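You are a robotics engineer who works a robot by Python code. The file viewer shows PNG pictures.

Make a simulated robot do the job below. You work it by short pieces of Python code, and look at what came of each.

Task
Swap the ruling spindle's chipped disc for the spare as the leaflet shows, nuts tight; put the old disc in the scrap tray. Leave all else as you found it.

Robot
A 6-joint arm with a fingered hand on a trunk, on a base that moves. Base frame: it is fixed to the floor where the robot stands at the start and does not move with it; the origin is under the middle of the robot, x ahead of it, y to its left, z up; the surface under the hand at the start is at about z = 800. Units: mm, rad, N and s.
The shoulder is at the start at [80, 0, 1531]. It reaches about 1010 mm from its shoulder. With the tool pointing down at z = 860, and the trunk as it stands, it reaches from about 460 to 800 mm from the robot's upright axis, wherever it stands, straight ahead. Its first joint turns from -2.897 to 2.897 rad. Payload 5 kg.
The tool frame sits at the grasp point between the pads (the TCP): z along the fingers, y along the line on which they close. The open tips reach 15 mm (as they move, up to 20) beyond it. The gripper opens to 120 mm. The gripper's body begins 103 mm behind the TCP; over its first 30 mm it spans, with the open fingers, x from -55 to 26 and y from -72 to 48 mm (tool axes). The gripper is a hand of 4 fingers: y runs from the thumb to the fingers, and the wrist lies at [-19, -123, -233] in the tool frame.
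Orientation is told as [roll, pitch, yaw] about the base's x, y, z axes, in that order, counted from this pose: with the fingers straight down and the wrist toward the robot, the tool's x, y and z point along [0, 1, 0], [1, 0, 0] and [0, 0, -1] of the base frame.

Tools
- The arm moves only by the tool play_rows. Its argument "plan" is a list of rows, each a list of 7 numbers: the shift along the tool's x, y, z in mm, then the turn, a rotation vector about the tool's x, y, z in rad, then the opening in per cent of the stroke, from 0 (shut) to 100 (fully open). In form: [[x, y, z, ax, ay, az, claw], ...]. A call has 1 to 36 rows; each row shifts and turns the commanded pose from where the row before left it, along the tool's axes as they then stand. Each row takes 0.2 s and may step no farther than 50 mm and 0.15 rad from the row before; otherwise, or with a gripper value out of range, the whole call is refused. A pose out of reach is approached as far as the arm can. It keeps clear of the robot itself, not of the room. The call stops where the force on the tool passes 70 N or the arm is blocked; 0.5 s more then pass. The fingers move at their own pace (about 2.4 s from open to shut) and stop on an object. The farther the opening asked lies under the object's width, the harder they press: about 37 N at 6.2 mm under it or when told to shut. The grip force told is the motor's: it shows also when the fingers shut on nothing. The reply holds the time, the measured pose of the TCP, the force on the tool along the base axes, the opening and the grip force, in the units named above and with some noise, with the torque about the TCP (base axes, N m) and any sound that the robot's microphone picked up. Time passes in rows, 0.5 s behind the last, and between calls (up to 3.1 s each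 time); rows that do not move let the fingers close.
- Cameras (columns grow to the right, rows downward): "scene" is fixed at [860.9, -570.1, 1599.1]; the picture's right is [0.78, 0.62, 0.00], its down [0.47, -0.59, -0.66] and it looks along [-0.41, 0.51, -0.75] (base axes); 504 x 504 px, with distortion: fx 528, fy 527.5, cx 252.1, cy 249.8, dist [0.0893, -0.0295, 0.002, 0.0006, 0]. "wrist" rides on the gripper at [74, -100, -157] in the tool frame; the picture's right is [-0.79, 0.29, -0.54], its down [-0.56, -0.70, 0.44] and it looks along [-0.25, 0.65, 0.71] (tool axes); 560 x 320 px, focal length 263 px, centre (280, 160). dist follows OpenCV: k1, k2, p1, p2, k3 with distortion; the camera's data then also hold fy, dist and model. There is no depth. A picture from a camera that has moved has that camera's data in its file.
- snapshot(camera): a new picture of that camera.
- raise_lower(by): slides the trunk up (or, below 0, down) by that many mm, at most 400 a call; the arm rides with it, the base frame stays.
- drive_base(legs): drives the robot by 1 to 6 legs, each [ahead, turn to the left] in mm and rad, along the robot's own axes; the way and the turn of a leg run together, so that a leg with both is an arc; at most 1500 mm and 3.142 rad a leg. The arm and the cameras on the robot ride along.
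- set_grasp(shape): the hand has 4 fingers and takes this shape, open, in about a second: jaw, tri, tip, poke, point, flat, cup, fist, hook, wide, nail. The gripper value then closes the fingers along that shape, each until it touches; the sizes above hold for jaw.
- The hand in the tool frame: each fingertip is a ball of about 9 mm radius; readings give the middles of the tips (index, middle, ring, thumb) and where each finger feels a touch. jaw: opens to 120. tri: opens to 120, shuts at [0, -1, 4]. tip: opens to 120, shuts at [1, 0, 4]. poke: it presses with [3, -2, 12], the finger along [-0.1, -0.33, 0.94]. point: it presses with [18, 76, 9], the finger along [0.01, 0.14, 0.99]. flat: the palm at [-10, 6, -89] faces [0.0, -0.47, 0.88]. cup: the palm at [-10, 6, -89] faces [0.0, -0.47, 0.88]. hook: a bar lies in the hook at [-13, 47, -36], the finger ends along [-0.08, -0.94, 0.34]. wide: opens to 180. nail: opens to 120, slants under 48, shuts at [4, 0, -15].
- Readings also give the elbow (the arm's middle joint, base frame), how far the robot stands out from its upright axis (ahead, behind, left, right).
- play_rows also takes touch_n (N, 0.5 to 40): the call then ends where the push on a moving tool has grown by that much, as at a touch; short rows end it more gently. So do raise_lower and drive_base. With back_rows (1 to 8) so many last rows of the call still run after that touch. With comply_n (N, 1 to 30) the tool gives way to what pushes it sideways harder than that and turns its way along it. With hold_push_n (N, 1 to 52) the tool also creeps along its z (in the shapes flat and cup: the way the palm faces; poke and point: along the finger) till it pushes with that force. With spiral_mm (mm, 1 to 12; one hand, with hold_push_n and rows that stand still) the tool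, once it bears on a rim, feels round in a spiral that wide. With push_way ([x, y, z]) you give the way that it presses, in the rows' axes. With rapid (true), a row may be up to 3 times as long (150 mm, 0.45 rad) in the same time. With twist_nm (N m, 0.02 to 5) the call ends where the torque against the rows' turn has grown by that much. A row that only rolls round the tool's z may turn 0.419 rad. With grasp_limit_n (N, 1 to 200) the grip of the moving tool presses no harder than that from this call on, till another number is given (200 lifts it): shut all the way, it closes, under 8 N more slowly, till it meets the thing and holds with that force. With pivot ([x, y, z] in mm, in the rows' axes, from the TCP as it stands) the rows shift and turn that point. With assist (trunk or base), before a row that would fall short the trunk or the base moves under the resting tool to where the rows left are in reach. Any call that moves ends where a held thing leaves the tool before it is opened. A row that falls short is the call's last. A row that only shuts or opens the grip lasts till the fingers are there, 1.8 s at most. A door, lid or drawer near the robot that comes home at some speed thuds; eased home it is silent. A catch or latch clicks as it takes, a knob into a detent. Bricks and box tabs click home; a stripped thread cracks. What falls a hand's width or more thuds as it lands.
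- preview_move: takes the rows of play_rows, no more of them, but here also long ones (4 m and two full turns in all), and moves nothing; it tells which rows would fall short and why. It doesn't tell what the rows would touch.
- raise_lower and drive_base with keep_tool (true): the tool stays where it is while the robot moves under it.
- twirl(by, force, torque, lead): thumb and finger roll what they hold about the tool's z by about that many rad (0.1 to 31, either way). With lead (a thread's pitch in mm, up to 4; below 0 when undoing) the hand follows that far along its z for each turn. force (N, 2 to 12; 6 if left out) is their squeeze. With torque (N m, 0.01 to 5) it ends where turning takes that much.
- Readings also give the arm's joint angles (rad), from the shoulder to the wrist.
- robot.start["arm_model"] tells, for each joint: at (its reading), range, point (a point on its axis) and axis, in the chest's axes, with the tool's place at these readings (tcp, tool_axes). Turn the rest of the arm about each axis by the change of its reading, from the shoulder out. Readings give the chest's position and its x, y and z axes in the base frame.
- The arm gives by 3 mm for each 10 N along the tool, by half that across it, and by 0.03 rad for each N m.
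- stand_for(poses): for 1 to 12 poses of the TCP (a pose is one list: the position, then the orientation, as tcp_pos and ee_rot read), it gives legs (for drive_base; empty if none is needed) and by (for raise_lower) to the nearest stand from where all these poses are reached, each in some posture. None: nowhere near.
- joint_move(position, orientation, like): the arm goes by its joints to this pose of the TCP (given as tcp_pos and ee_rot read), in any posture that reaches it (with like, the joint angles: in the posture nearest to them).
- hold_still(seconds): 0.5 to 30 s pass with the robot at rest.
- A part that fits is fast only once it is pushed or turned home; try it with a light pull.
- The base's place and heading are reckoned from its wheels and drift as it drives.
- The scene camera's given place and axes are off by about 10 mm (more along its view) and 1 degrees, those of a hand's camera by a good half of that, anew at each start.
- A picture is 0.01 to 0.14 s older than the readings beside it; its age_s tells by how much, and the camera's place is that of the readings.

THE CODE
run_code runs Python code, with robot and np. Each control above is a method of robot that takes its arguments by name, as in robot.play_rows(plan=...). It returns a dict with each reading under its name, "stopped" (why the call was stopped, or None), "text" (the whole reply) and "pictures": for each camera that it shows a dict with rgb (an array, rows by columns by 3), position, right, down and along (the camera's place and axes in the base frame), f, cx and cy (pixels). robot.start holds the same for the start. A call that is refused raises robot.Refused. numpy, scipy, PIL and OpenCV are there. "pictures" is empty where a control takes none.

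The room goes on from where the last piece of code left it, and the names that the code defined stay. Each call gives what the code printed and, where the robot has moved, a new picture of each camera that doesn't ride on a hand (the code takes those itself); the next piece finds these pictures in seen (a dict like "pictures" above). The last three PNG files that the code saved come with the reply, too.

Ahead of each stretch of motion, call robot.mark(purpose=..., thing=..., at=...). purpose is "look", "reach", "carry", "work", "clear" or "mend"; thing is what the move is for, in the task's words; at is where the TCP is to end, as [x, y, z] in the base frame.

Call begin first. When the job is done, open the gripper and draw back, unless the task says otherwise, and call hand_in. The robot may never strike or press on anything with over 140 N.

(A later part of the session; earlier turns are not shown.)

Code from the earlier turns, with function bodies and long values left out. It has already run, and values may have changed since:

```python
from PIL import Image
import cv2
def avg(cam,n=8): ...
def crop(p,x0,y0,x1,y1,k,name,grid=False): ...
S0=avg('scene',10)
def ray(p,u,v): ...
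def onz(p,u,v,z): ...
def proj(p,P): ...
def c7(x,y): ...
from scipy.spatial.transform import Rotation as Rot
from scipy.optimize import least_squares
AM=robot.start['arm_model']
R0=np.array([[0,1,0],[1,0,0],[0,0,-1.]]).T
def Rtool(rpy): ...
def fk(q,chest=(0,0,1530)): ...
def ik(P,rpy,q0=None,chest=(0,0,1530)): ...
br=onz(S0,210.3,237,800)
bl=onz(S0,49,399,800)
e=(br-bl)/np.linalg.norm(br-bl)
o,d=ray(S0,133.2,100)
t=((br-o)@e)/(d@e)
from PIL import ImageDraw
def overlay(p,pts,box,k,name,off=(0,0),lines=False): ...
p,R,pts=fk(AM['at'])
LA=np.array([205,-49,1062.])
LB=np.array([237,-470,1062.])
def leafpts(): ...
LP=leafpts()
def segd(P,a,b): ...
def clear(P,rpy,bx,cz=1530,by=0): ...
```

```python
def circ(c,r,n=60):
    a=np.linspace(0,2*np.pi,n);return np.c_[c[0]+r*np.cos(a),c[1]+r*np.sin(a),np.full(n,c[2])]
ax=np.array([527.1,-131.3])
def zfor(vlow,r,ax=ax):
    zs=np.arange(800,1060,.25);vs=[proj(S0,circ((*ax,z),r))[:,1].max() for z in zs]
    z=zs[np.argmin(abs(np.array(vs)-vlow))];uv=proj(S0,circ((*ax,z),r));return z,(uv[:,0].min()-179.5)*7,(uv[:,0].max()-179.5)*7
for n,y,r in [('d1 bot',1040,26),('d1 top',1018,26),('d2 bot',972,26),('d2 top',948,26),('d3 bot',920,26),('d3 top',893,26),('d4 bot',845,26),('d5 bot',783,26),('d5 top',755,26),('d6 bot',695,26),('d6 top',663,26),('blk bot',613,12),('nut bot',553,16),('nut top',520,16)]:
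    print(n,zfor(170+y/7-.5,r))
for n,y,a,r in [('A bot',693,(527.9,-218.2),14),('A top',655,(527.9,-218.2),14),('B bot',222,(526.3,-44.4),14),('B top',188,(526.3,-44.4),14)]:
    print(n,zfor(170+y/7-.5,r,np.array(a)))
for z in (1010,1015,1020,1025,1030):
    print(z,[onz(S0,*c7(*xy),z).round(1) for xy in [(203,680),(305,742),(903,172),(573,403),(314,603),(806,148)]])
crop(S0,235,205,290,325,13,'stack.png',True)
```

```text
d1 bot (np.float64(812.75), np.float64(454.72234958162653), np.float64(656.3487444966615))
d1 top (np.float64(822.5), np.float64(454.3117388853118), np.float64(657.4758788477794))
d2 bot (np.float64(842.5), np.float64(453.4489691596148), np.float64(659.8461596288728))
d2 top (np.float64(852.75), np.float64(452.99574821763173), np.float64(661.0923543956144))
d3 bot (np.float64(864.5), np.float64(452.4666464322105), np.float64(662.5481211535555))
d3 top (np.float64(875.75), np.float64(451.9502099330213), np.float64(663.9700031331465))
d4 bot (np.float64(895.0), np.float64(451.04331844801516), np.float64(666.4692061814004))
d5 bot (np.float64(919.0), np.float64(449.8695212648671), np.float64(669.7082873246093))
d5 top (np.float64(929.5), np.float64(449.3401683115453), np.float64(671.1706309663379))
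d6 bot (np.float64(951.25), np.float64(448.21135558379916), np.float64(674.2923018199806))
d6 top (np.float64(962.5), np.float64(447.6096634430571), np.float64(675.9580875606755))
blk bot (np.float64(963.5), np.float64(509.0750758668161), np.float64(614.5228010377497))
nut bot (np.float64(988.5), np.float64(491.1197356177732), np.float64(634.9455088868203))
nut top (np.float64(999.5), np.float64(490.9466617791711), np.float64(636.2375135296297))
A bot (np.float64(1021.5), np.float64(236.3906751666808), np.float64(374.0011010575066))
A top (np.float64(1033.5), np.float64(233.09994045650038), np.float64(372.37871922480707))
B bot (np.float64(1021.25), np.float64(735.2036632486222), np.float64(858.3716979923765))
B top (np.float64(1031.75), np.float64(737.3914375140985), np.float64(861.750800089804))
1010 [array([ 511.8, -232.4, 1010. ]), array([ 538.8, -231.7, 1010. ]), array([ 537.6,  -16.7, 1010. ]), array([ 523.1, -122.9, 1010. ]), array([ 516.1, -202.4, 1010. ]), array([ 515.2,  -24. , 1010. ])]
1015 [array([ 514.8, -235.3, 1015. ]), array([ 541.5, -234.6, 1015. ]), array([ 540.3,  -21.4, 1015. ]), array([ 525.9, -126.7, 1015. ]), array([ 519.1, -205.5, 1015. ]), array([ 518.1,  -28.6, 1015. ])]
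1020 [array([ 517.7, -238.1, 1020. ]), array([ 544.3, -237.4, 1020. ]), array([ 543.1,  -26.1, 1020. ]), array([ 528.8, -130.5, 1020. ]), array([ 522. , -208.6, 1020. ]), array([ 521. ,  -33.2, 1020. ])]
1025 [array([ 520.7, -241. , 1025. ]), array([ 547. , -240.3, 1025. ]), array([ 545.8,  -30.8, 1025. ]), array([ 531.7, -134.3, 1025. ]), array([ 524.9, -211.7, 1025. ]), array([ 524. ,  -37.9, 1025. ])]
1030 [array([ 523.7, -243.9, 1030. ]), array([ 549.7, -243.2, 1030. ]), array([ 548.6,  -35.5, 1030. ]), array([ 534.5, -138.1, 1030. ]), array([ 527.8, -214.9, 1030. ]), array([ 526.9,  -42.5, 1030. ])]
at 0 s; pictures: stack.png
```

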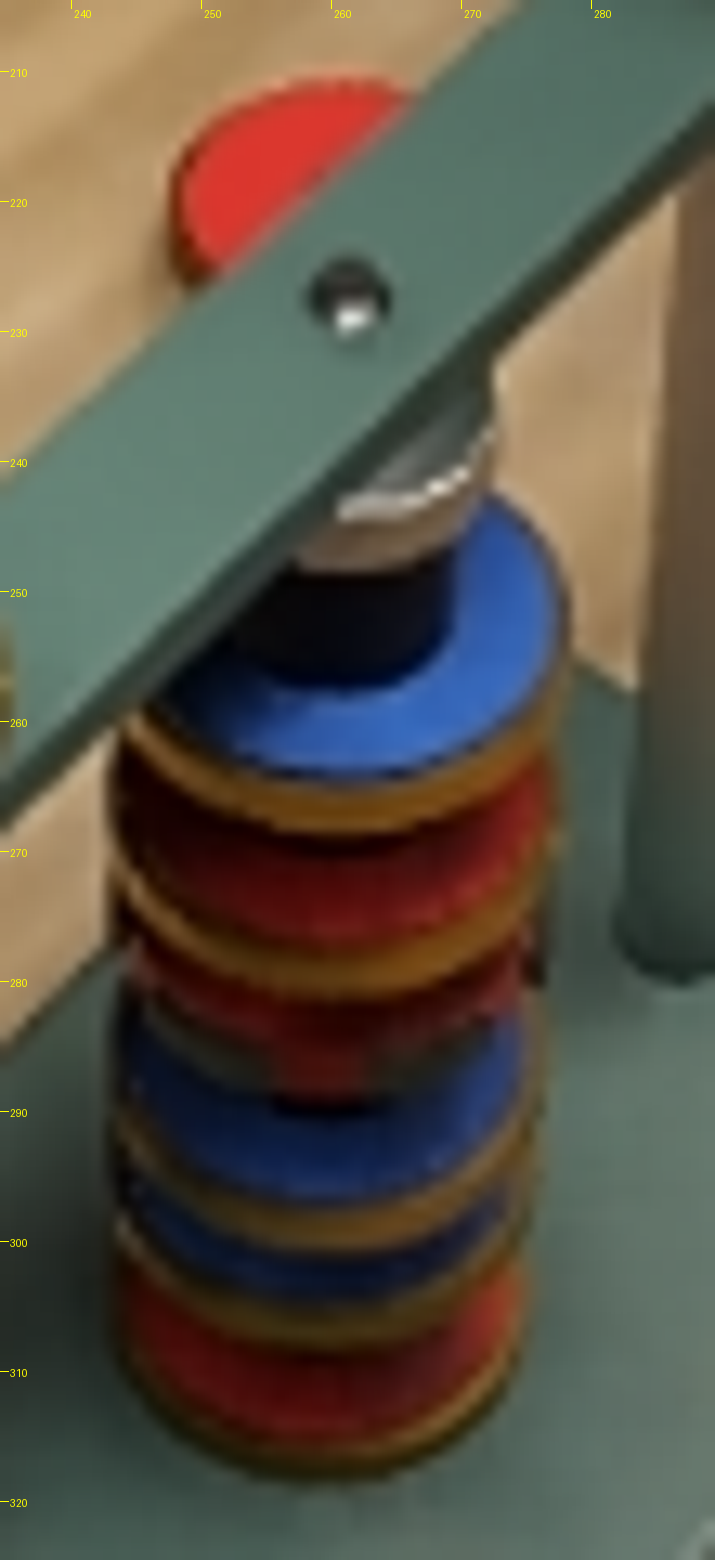

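```python
def rpy_of(psi,th):
    # yaw psi, then lean th about the pinch axis so that the hand leans to its -x side
    R=Rot.from_euler('z',psi).as_matrix()@R0@Rot.from_rotvec([0,th,0]).as_matrix()
    return Rot.from_matrix(R@R0.T).as_euler('xyz')
print(Rtool(rpy_of(0,.5))@[0,0,-100],Rtool(rpy_of(-1.57,.5))@[0,0,-100])
for bx in (-200,-230,-260):
  for cz in (1530,1555):
    print(bx,cz,[clear(P,r,bx,cz)[:2] for P,r in [((543,-118,903),rpy_of(-1.57,.45)),((543,-118,903),rpy_of(-1.2,.45)),((543,-118,903),rpy_of(-.8,.45)),((543,-118,925),rpy_of(-.3,0)),((405,60,812),rpy_of(-.3,0)),((405,60,812),rpy_of(-1.57,.45)),((480,150,812),rpy_of(0,0))]])
print(clear((543,-118,903),rpy_of(-1.57,.45),-230,1555)[2],clear((543,-118,1040),rpy_of(-1.57,.45),-230,1555)[2],clear((220,360,860),rpy_of(-1.57,.45),-230,1555))
def ony(p,u,v,y):
    o,d=ray(p,u,v); return o+d*(y-o[1])/d[1]
for n,(u,v,xt) in dict(ringbase=(1445,455,-36),palm1=(1400,468,-50),palm2=(1345,425,-50),palm3=(1275,340,-50),palm4=(1170,260,-50),ringpip=(1495,622,-46),thumbbase=(1275,350,-5),thumbj=(1265,410,-12)).items():
    P=ony(S0,u/4-.5+11,v/4-.5+1,-6+xt);print(n,R0.T@(P-[596,-6,1119]))
print(onz(S0,115,68,300),onz(S0,115,68,100))
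```

```text
[  0.   -47.94  87.76] [-47.94  -0.04  87.76]
-200 1530 [(0, [86, 84, 208]), (0, [75, 54, 179]), (0, [78, 49, 162]), (0, [84, 84, 230]), (0, [166, 110, 128]), (0, [185, 177, 189]), (0, [141, 136, 215])]
-200 1555 [(0, [102, 99, 208]), (0, [89, 68, 179]), (0, [91, 63, 162]), (0, [102, 101, 230]), (0, [169, 110, 128]), (0, [187, 179, 189]), (0, [147, 141, 215])]
-230 1530 [(0, [99, 97, 208]), (0, [83, 63, 179]), (0, [86, 57, 162]), (0, [98, 97, 230]), (0, [169, 111, 128]), (0, [191, 182, 189]), (0, [147, 141, 215])]
-230 1555 [(0, [121, 116, 208]), (0, [99, 78, 179]), (0, [100, 71, 162]), (0, [117, 115, 230]), (0, [172, 111, 128]), (0, [194, 184, 189]), (0, [156, 149, 215])]
-260 1530 [(0, [123, 118, 208]), (0, [95, 74, 179]), (0, [97, 67, 162]), (0, [116, 114, 230]), (0, [172, 112, 128]), (0, [197, 187, 189]), (0, [157, 149, 215])]
-260 1555 [(2, [169, 156, 206]), (0, [114, 92, 179]), (0, [114, 83, 162]), (0, [139, 134, 230]), (0, [175, 113, 128]), (0, [201, 189, 189]), (1, [183, 170, 215])]
[-0.01  0.59 -0.    0.68 -0.8  -1.01  2.08] [-0.01  0.51  0.    1.24 -0.67 -1.36  1.74] (0, [396, 408, 495], array([-1.09,  0.55, -0.  ,  0.63, -0.63, -1.64,  2.92]))
ringbase [-36.    32.85 -95.28]
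palm1 [-50.    25.4  -95.12]
palm2 [ -50.      4.65 -101.8 ]
palm3 [ -50.    -23.47 -120.25]
palm4 [ -50.    -63.81 -132.42]
ringpip [-46.    65.14 -52.85]
thumbbase [ -5.   -48.23 -85.22]
thumbj [-12.   -45.18 -67.14]
[-1026.16   791.24   300.  ] [-1316.68  1000.83   100.  ]
at 0 s; pictures: none, as the robot has not moved
```

```python
robot.mark(purpose='reach',thing='brass nut of the bridge',at=[596,-6,1144])
r=robot.raise_lower(by=25);print(r['stopped'],r['tcp_pos'],r['chest position'])
r=robot.drive_base(legs=[[-230,0]],keep_tool=True);print(r['text'])
r=robot.set_grasp(shape='tip');print(r['text'])
print(r.keys())
S1=avg('scene',6);W1=avg('wrist',6);r1=r
crop(S1,220,0,440,220,6,'hand.png',True)
crop(W1,0,0,560,320,3,'wrist.png')
```

```text
None [596.1, -6.6, 1143.5] [0.4, -1.5, 1553.8]
t: 6.0
tcp_pos: [597.9, -11.0, 1144.8]
ee_rot: [0.001, 0.001, -0.005]
contact_force: [-0.4, 0.0, 0.6]
torque: [-0.04, 0.0, 0.02]
gripper_width: 119.7
gripper_force: 0.2
shape: jaw
fingertips: [[7.9, 68.5, 4.0], [-13.4, 69.8, 5.2], [-36.3, 68.9, 0.7], [0.0, -69.2, 1.7]]
joint angles: [0.044, 0.719, 0.0, 1.276, 0.026, -1.349, -0.04]
elbow: [151.4, -16.5, 1271.8]
trunk travel left (down, up): [-833.0, 7.0]
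robot x, y, heading: [-227.2, -1.3, -0.003]
stands out: [917.0, 296.0, 338.0, 338.0]
chest position: [-226.4, -0.8, 1554.5]
chest axes: [[1.0, -0.0042, 0.0005], [0.0042, 1.0, 0.0], [-0.0005, 0.0, 1.0]]
t: 6.9
tcp_pos: [599.2, -11.4, 1142.8]
ee_rot: [0.001, 0.001, -0.005]
contact_force: [-0.8, 0.2, 0.0]
torque: [-0.05, -0.02, -0.04]
gripper_width: 113.1
gripper_force: 0.0
shape: tip
fingertips: [[1.5, 68.2, 3.7], [-11.1, -4.5, -53.7], [-32.8, -9.2, -59.4], [0.4, -70.7, 2.2]]
joint angles: [0.044, 0.717, 0.0, 1.278, 0.026, -1.349, -0.038]
elbow: [149.2, -15.1, 1272.9]
trunk travel left (down, up): [-833.0, 7.0]
robot x, y, heading: [-227.0, -1.3, -0.003]
stands out: [905.0, 296.0, 338.0, 338.0]
chest position: [-224.4, -0.7, 1553.7]
chest axes: [[1.0, -0.0041, -0.0002], [0.0041, 1.0, 0.0], [0.0002, 0.0, 1.0]]
dict_keys(['stopped', 'text', 't', 'tcp_pos', 'ee_rot', 'contact_force', 'torque', 'gripper_width', 'gripper_force', 'shape', 'fingertips', 'joint angles', 'elbow', 'trunk travel left (down, up)', 'robot x, y, heading', 'stands out', 'chest position', 'chest axes', 'pictures'])
at 8 s; pictures: scene, hand.png, wrist.png
```

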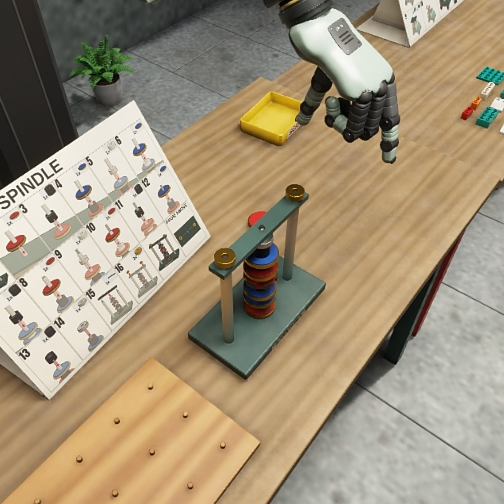

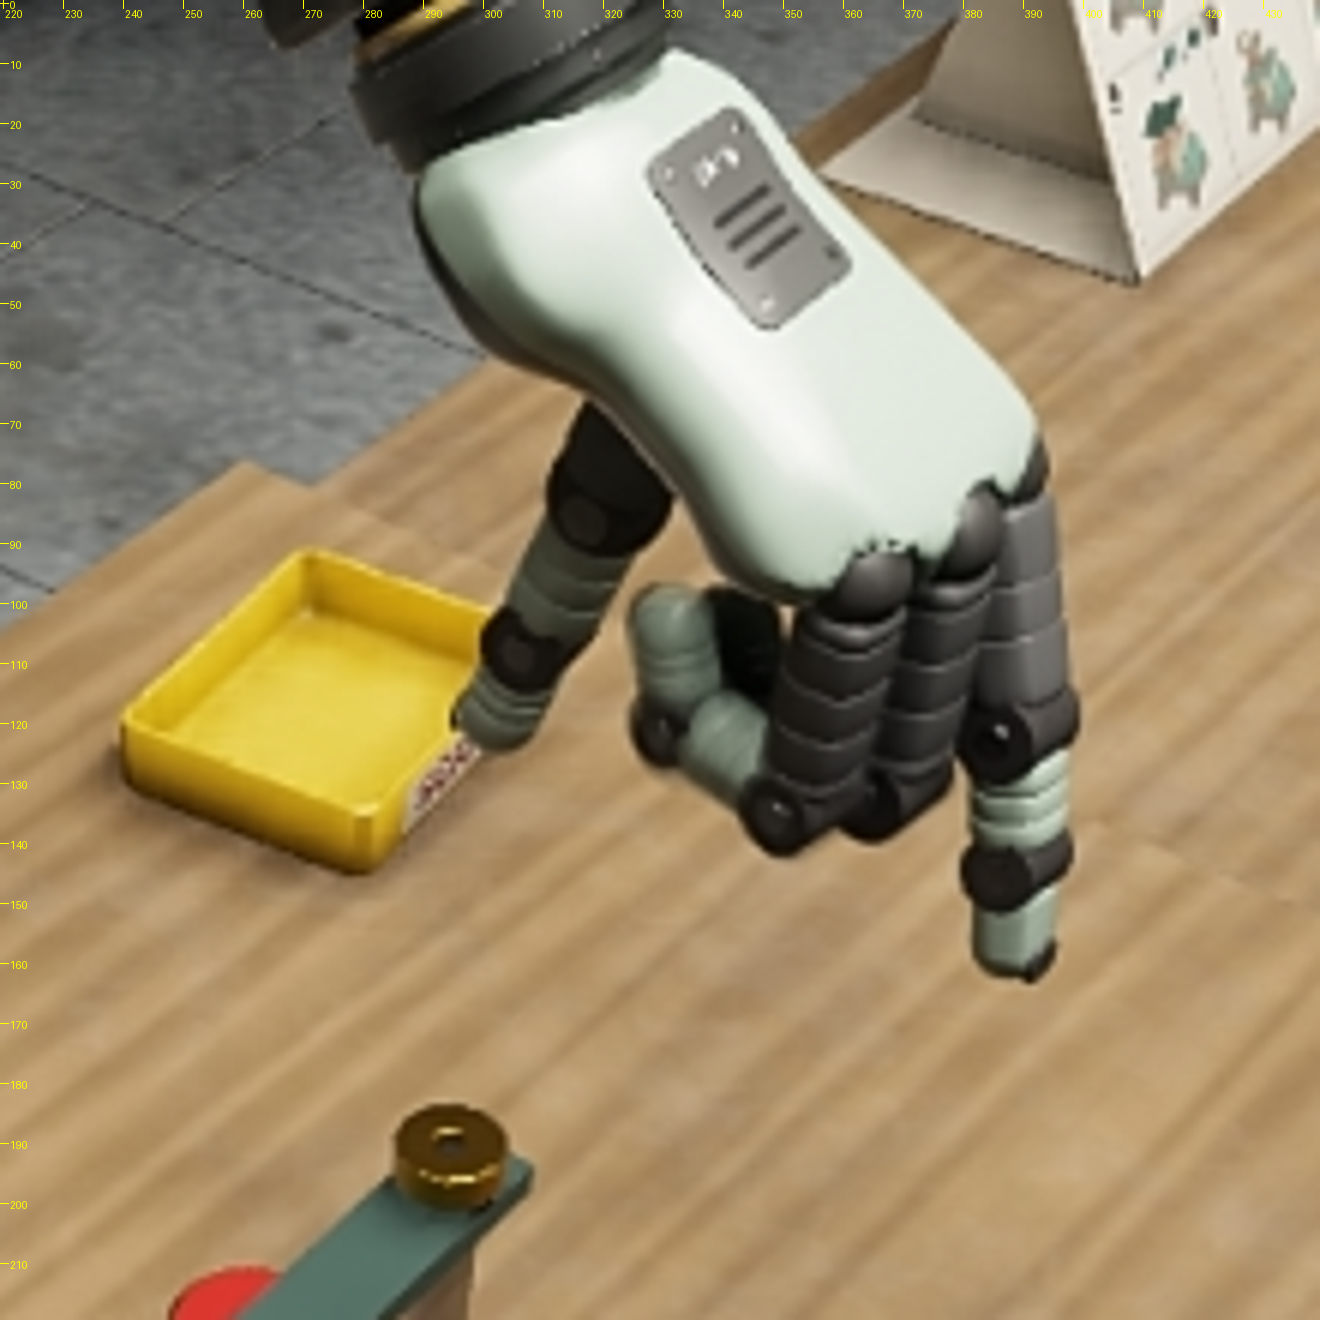

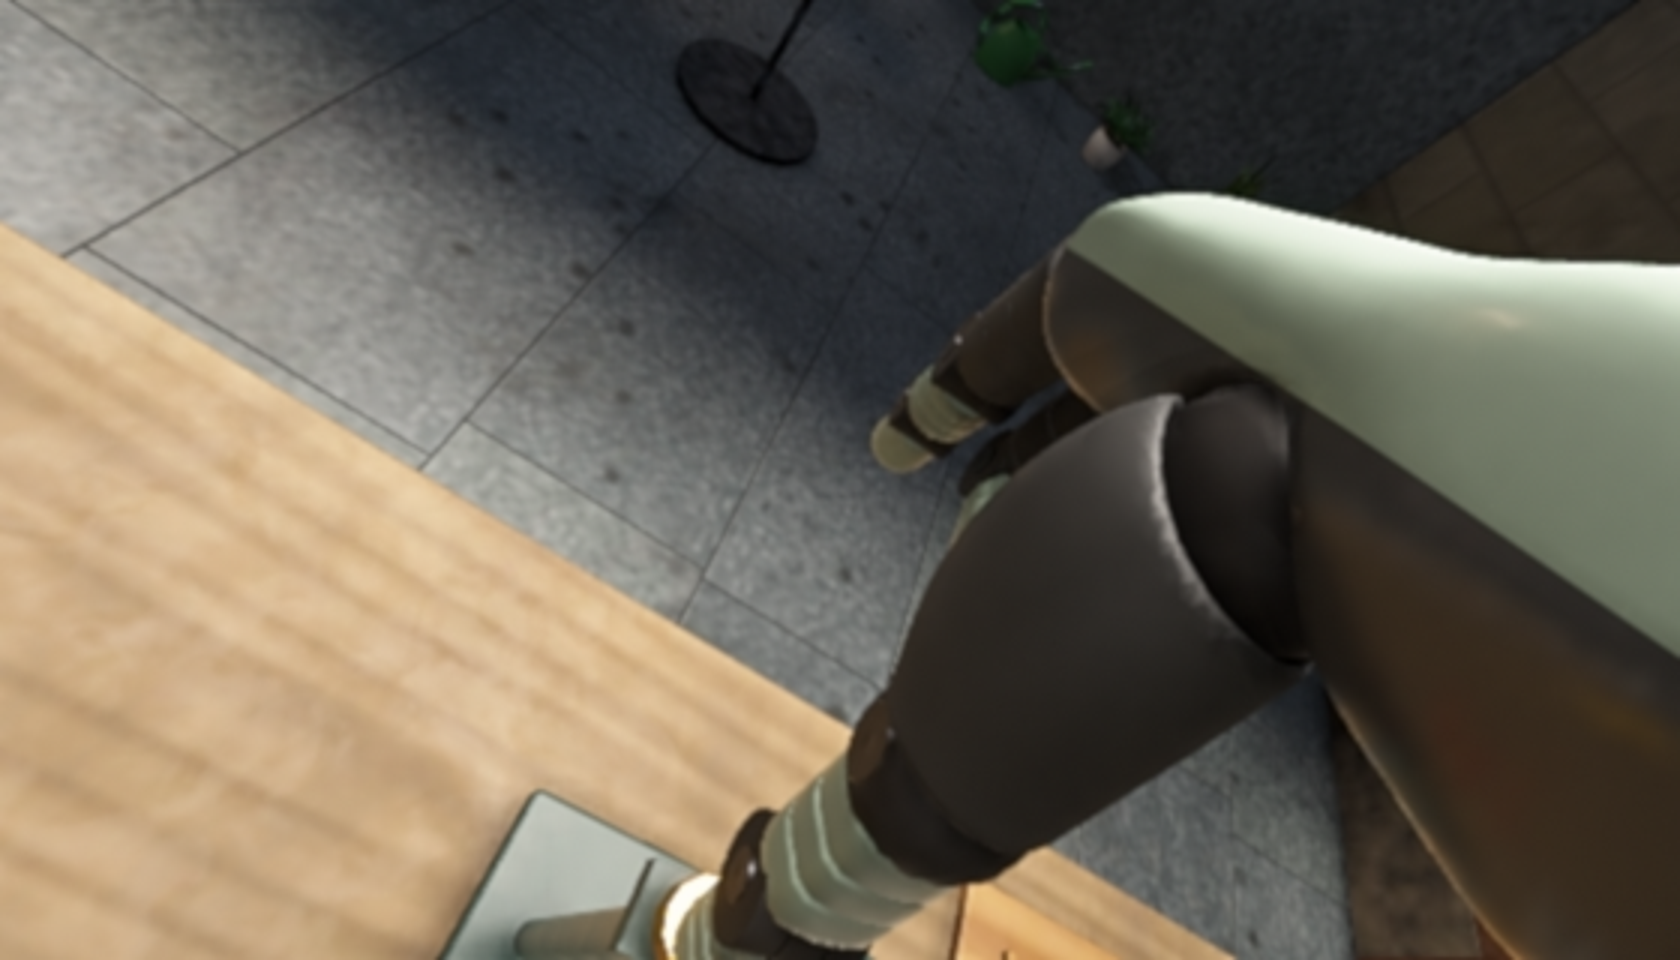

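```python
def pose(r): return np.array(r['tcp_pos'],float),Rtool(r['ee_rot'])
def tips(r):
    p,R=pose(r);return p+np.array(r['fingertips'])@R.T
def adj(p,x):
    q=dict(p);Rm=Rot.from_rotvec(x[3:6]).as_matrix();q['position']=np.array(p['position'])+x[:3]
    for k in('right','down','along'): q[k]=Rm@np.array(p[k])
    return q
T=tips(r1)
obsS=[(T[3],(302.3,118.7)),(T[0],(388.2,157)),(T[2],(220+668/6-.5,622/6-.5))]
def f(x):
    c=adj(S0,x);res=[(proj(c,P)-uv)/.7 for P,uv in obsS]
    # the base plate lies flat and the posts stand upright
    a,b,d=[onz(c,*c7(*xy),812) for xy in [(458,1435),(58,1145),(1021,795)]]
    return np.r_[np.ravel(res),x[:3]/10,x[3:]/.015,((b-a)@(d-a))/np.linalg.norm(d-a)/1.]
s=least_squares(f,np.zeros(6),x_scale=[10]*3+[.01]*3);xs=s.x;print(xs[:3],xs[3:]*57.3,s.fun)
C=adj(S0,xs)
A=onz(C,*c7(340,1187),812);B=onz(C,*c7(751,748),812);print(A,B)
for z in (1020,1025,1030,1035):print(onz(C,*c7(314,603),z),onz(C,*c7(806,148),z))
print(onz(C,*c7(560,350),808))
W1['position'],pose(r1)
print(W1['position'],pose(r1)[1].T@(W1['position']-pose(r1)[0]),[pose(r1)[1].T@W1[k] for k in('right','down','along')])
print(proj(W1,T[0])*3,proj(W1,T[3])*3, proj(W1,onz(C,*c7(1021,795),812))*3)
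```

```text
[ 10.22   3.35 -19.42] [ 0.99 -0.08 -0.15] [-0.38 -2.06  0.33 -1.02  0.11  2.92  1.02  0.34 -1.94  1.15 -0.09 -0.17  0.34]
[ 545.86 -206.88  812.  ] [543.46 -34.12 812.  ]
[ 541.89 -203.29 1020.  ] [ 539.67  -29.25 1020.  ]
[ 544.83 -206.54 1025.  ] [ 542.63  -34.06 1025.  ]
[ 547.77 -209.78 1030.  ] [ 545.59  -38.86 1030.  ]
[ 550.72 -213.03 1035.  ] [ 548.55  -43.66 1035.  ]
[409.24  55.78 808.  ]
[ 500.2   60.7 1300.7] [  71.76  -99.52 -157.73] [array([-0.79,  0.29, -0.54]), array([-0.56, -0.7 ,  0.44]), array([-0.25,  0.65,  0.71])]
[892.54 459.01] [723.64 954.85] [505.57 798.68]
at 8 s; pictures: none, as the robot has not moved
```

```python
ps=np.array([robot.snapshot(camera='wrist')['pictures']['wrist']['position'] for i in range(6)]);print(ps)
from scipy.spatial.transform import Slerp
class St: pass
st=St();st.p=np.array([598.5,-11.2,1143.8]);st.R=Rtool([0.001,0.001,-0.005]);st.g=100.;st.r=r1
def Rof(psi=0,th=0): return Rtool(rpy_of(psi,th))
def mkrows(poses,p=None,R=None):
    p=st.p if p is None else p;R=st.R if R is None else R;rows=[]
    for (P,Q,g) in poses:
        rows.append([float(v) for v in np.r_[R.T@(P-p),Rot.from_matrix(R.T@Q).as_rotvec(),g]]);p,R=P,Q
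    return rows
def line(P,Q=None,g=None,step=35,ang=.12,n=None,frm=None,ease=True):
    p,R,g0=frm if frm else (st.p,st.R,st.g)
    P=np.array(P,float);Q=R if Q is None else Q;g=g0 if g is None else g
    rv=Rot.from_matrix(R.T@Q).as_rotvec()
    if n is None: n=int(max(1,np.ceil(np.linalg.norm(P-p)/step),np.ceil(np.linalg.norm(rv)/ang)))
    return [(p+(P-p)*t,R@Rot.from_rotvec(rv*t).as_matrix(),g) for t in np.arange(1,n+1)/n]
LOG=[]
def show(r):
    print('stop:',r['stopped'],'| tcp',r['tcp_pos'],r['ee_rot'],'F',r['contact_force'],'T',r['torque'],'w',r['gripper_width'],'gf',r['gripper_force'],'tips',r['fingertips'][0],r['fingertips'][3],'chest',r['chest position'])
    known=('t:','tcp_pos','ee_rot','contact_force','torque:','gripper_','shape','fingertips','joint angles','elbow','trunk travel','robot x','stands out','chest')
    for l in r['text'].split('\n'):
        if not l.startswith(known): print('   >',l)
def play(poses,quiet=False,**kw):
    r=robot.play_rows(plan=mkrows(poses),**kw);st.r=r;LOG.append(r)
    st.g=poses[-1][2]
    if r['stopped'] or any(k in kw for k in('hold_push_n','comply_n')):
        st.p,st.R=pose(r)
    else: st.p,st.R=poses[-1][0].copy(),poses[-1][1].copy()
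    if not quiet: show(r);print('   meas-cmd',pose(r)[0]-st.p,Rot.from_matrix(pose(r)[1]@st.R.T).as_rotvec()*1000)
    return r
VIEWS={}
def look(name,n=5):
    v=dict(S=avg('scene',n),W=avg('wrist',n),r=st.r,p=st.p.copy(),R=st.R.copy());VIEWS[name]=v;return v
VIEWS['v1']=dict(S=S1,W=W1,r=r1,p=st.p.copy(),R=st.R.copy())
robot.mark(purpose='reach',thing='brass nut of the bridge',at=[544,-34,1080])
play(line([544,-34,1085],Rof(),45,step=20))
v=look('v2')
crop(v['S'],220,60,400,280,6,'hand.png',True);crop(v['W'],0,0,560,320,3,'wrist.png')
```

```text
[[ 500.1   60.7 1300.7]
 [ 500.1   60.7 1300.7]
 [ 500.1   60.7 1300.7]
 [ 500.1   60.7 1300.7]
 [ 500.1   60.7 1300.7]
 [ 500.1   60.7 1300.7]]
stop: None | tcp [545.3, -34.3, 1085.5] [0.002, -0.001, -0.005] F [-0.8, -0.3, -0.3] T [-0.04, -0.01, 0.0] w 48.6 gf 0.1 tips [1.3, 25.8, 3.7] [0.4, -35.3, 2.9] chest [-224.7, -0.8, 1553.7]
   > joints allow a turn about the tool's z of: [1.745, -1.396]
   meas-cmd [ 1.3 -0.3  0.5] [ 2. -1. -5.]
at 12 s; pictures: scene, hand.png, wrist.png
```

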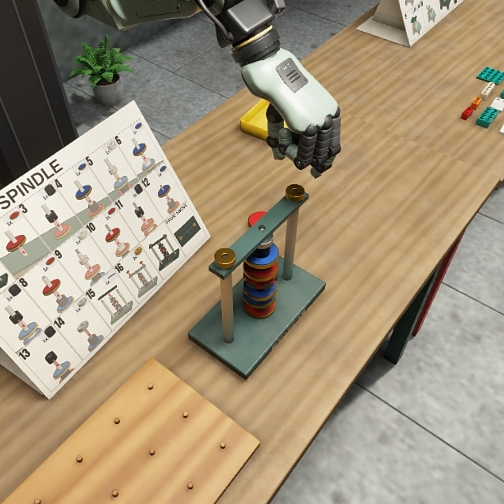

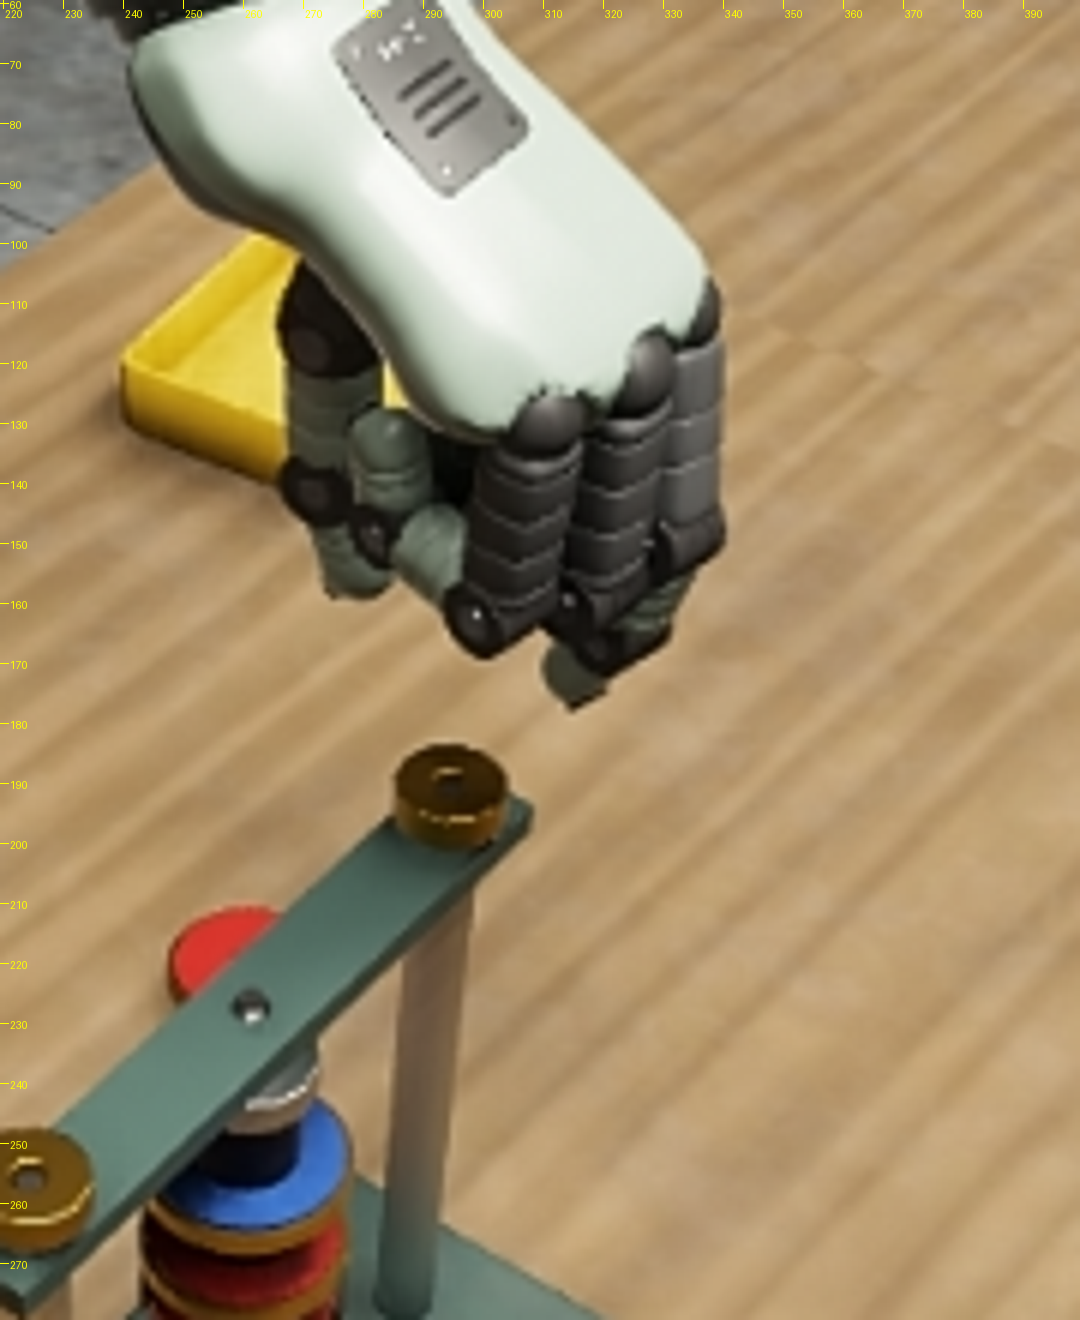

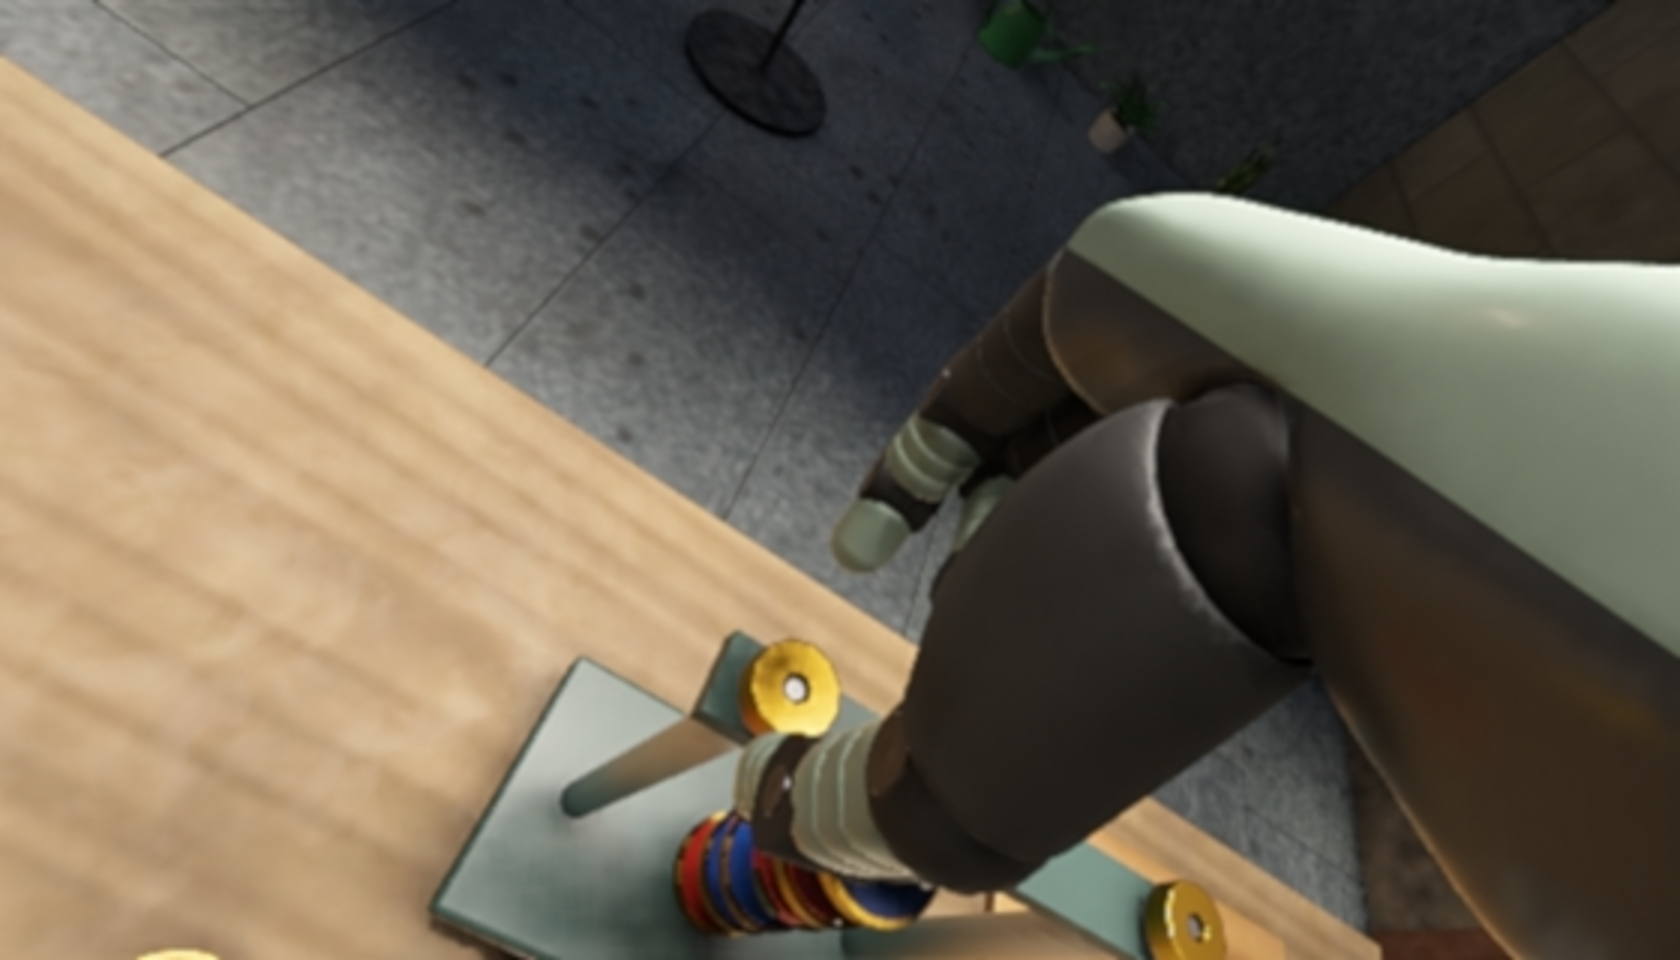

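```python
for i in range(3):
    r=robot.hold_still(seconds=0.5);show(r)
    w=robot.snapshot(camera='wrist')['pictures']['wrist'];p,R=pose(r)
    print(w['position'],R.T@(w['position']-p),np.round([R.T@w[k] for k in('right','down','along')],4).tolist())
st.r=r;v=look('v2',6)
crop(v['W'],130,160,310,320,8,'w1.png',True);crop(v['W'],320,250,470,320,8,'w2.png',True);crop(W1,150,130,350,320,7,'w3.png',True)
```

```text
stop: None | tcp [545.3, -34.1, 1085.4] [0.001, 0.001, -0.005] F [0.4, 0.2, -0.5] T [0.02, 0.01, 0.02] w 53.0 gf 0.1 tips [0.0, 36.9, 5.3] [-1.3, -36.3, 4.1] chest [-224.7, -0.8, 1553.7]
   > mean force: [-0.05, 0.28, 0.43]
[ 447.1   38.7 1243. ] [  72.47  -98.72 -157.43] [[-0.7892, 0.2873, -0.5429], [-0.5602, -0.699, 0.4444], [-0.2516, 0.6549, 0.7126]]
stop: None | tcp [545.4, -34.1, 1085.5] [0.001, 0.001, -0.005] F [-0.3, -1.1, -0.3] T [0.01, -0.01, 0.0] w 53.4 gf 0.0 tips [0.0, 36.9, 5.3] [-1.3, -36.3, 4.1] chest [-224.6, -0.8, 1553.7]
   > mean force: [-0.24, 0.06, 0.0]
[ 447.2   38.8 1243. ] [  72.57  -98.72 -157.33] [[-0.7891, 0.2873, -0.5429], [-0.5602, -0.699, 0.4445], [-0.2516, 0.6549, 0.7125]]
stop: None | tcp [545.4, -34.1, 1085.5] [0.001, 0.001, -0.005] F [0.4, -0.7, 0.2] T [0.03, -0.01, -0.01] w 53.4 gf 0.1 tips [0.0, 36.9, 5.3] [-1.3, -36.3, 4.1] chest [-224.6, -0.7, 1553.7]
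   > mean force: [-0.08, 0.16, -0.19]
[ 447.2   38.8 1243. ] [  72.57  -98.72 -157.33] [[-0.7891, 0.2873, -0.543], [-0.5602, -0.699, 0.4445], [-0.2517, 0.6549, 0.7125]]
at 13 s; pictures: scene, w1.png, w2.png, w3.png
```

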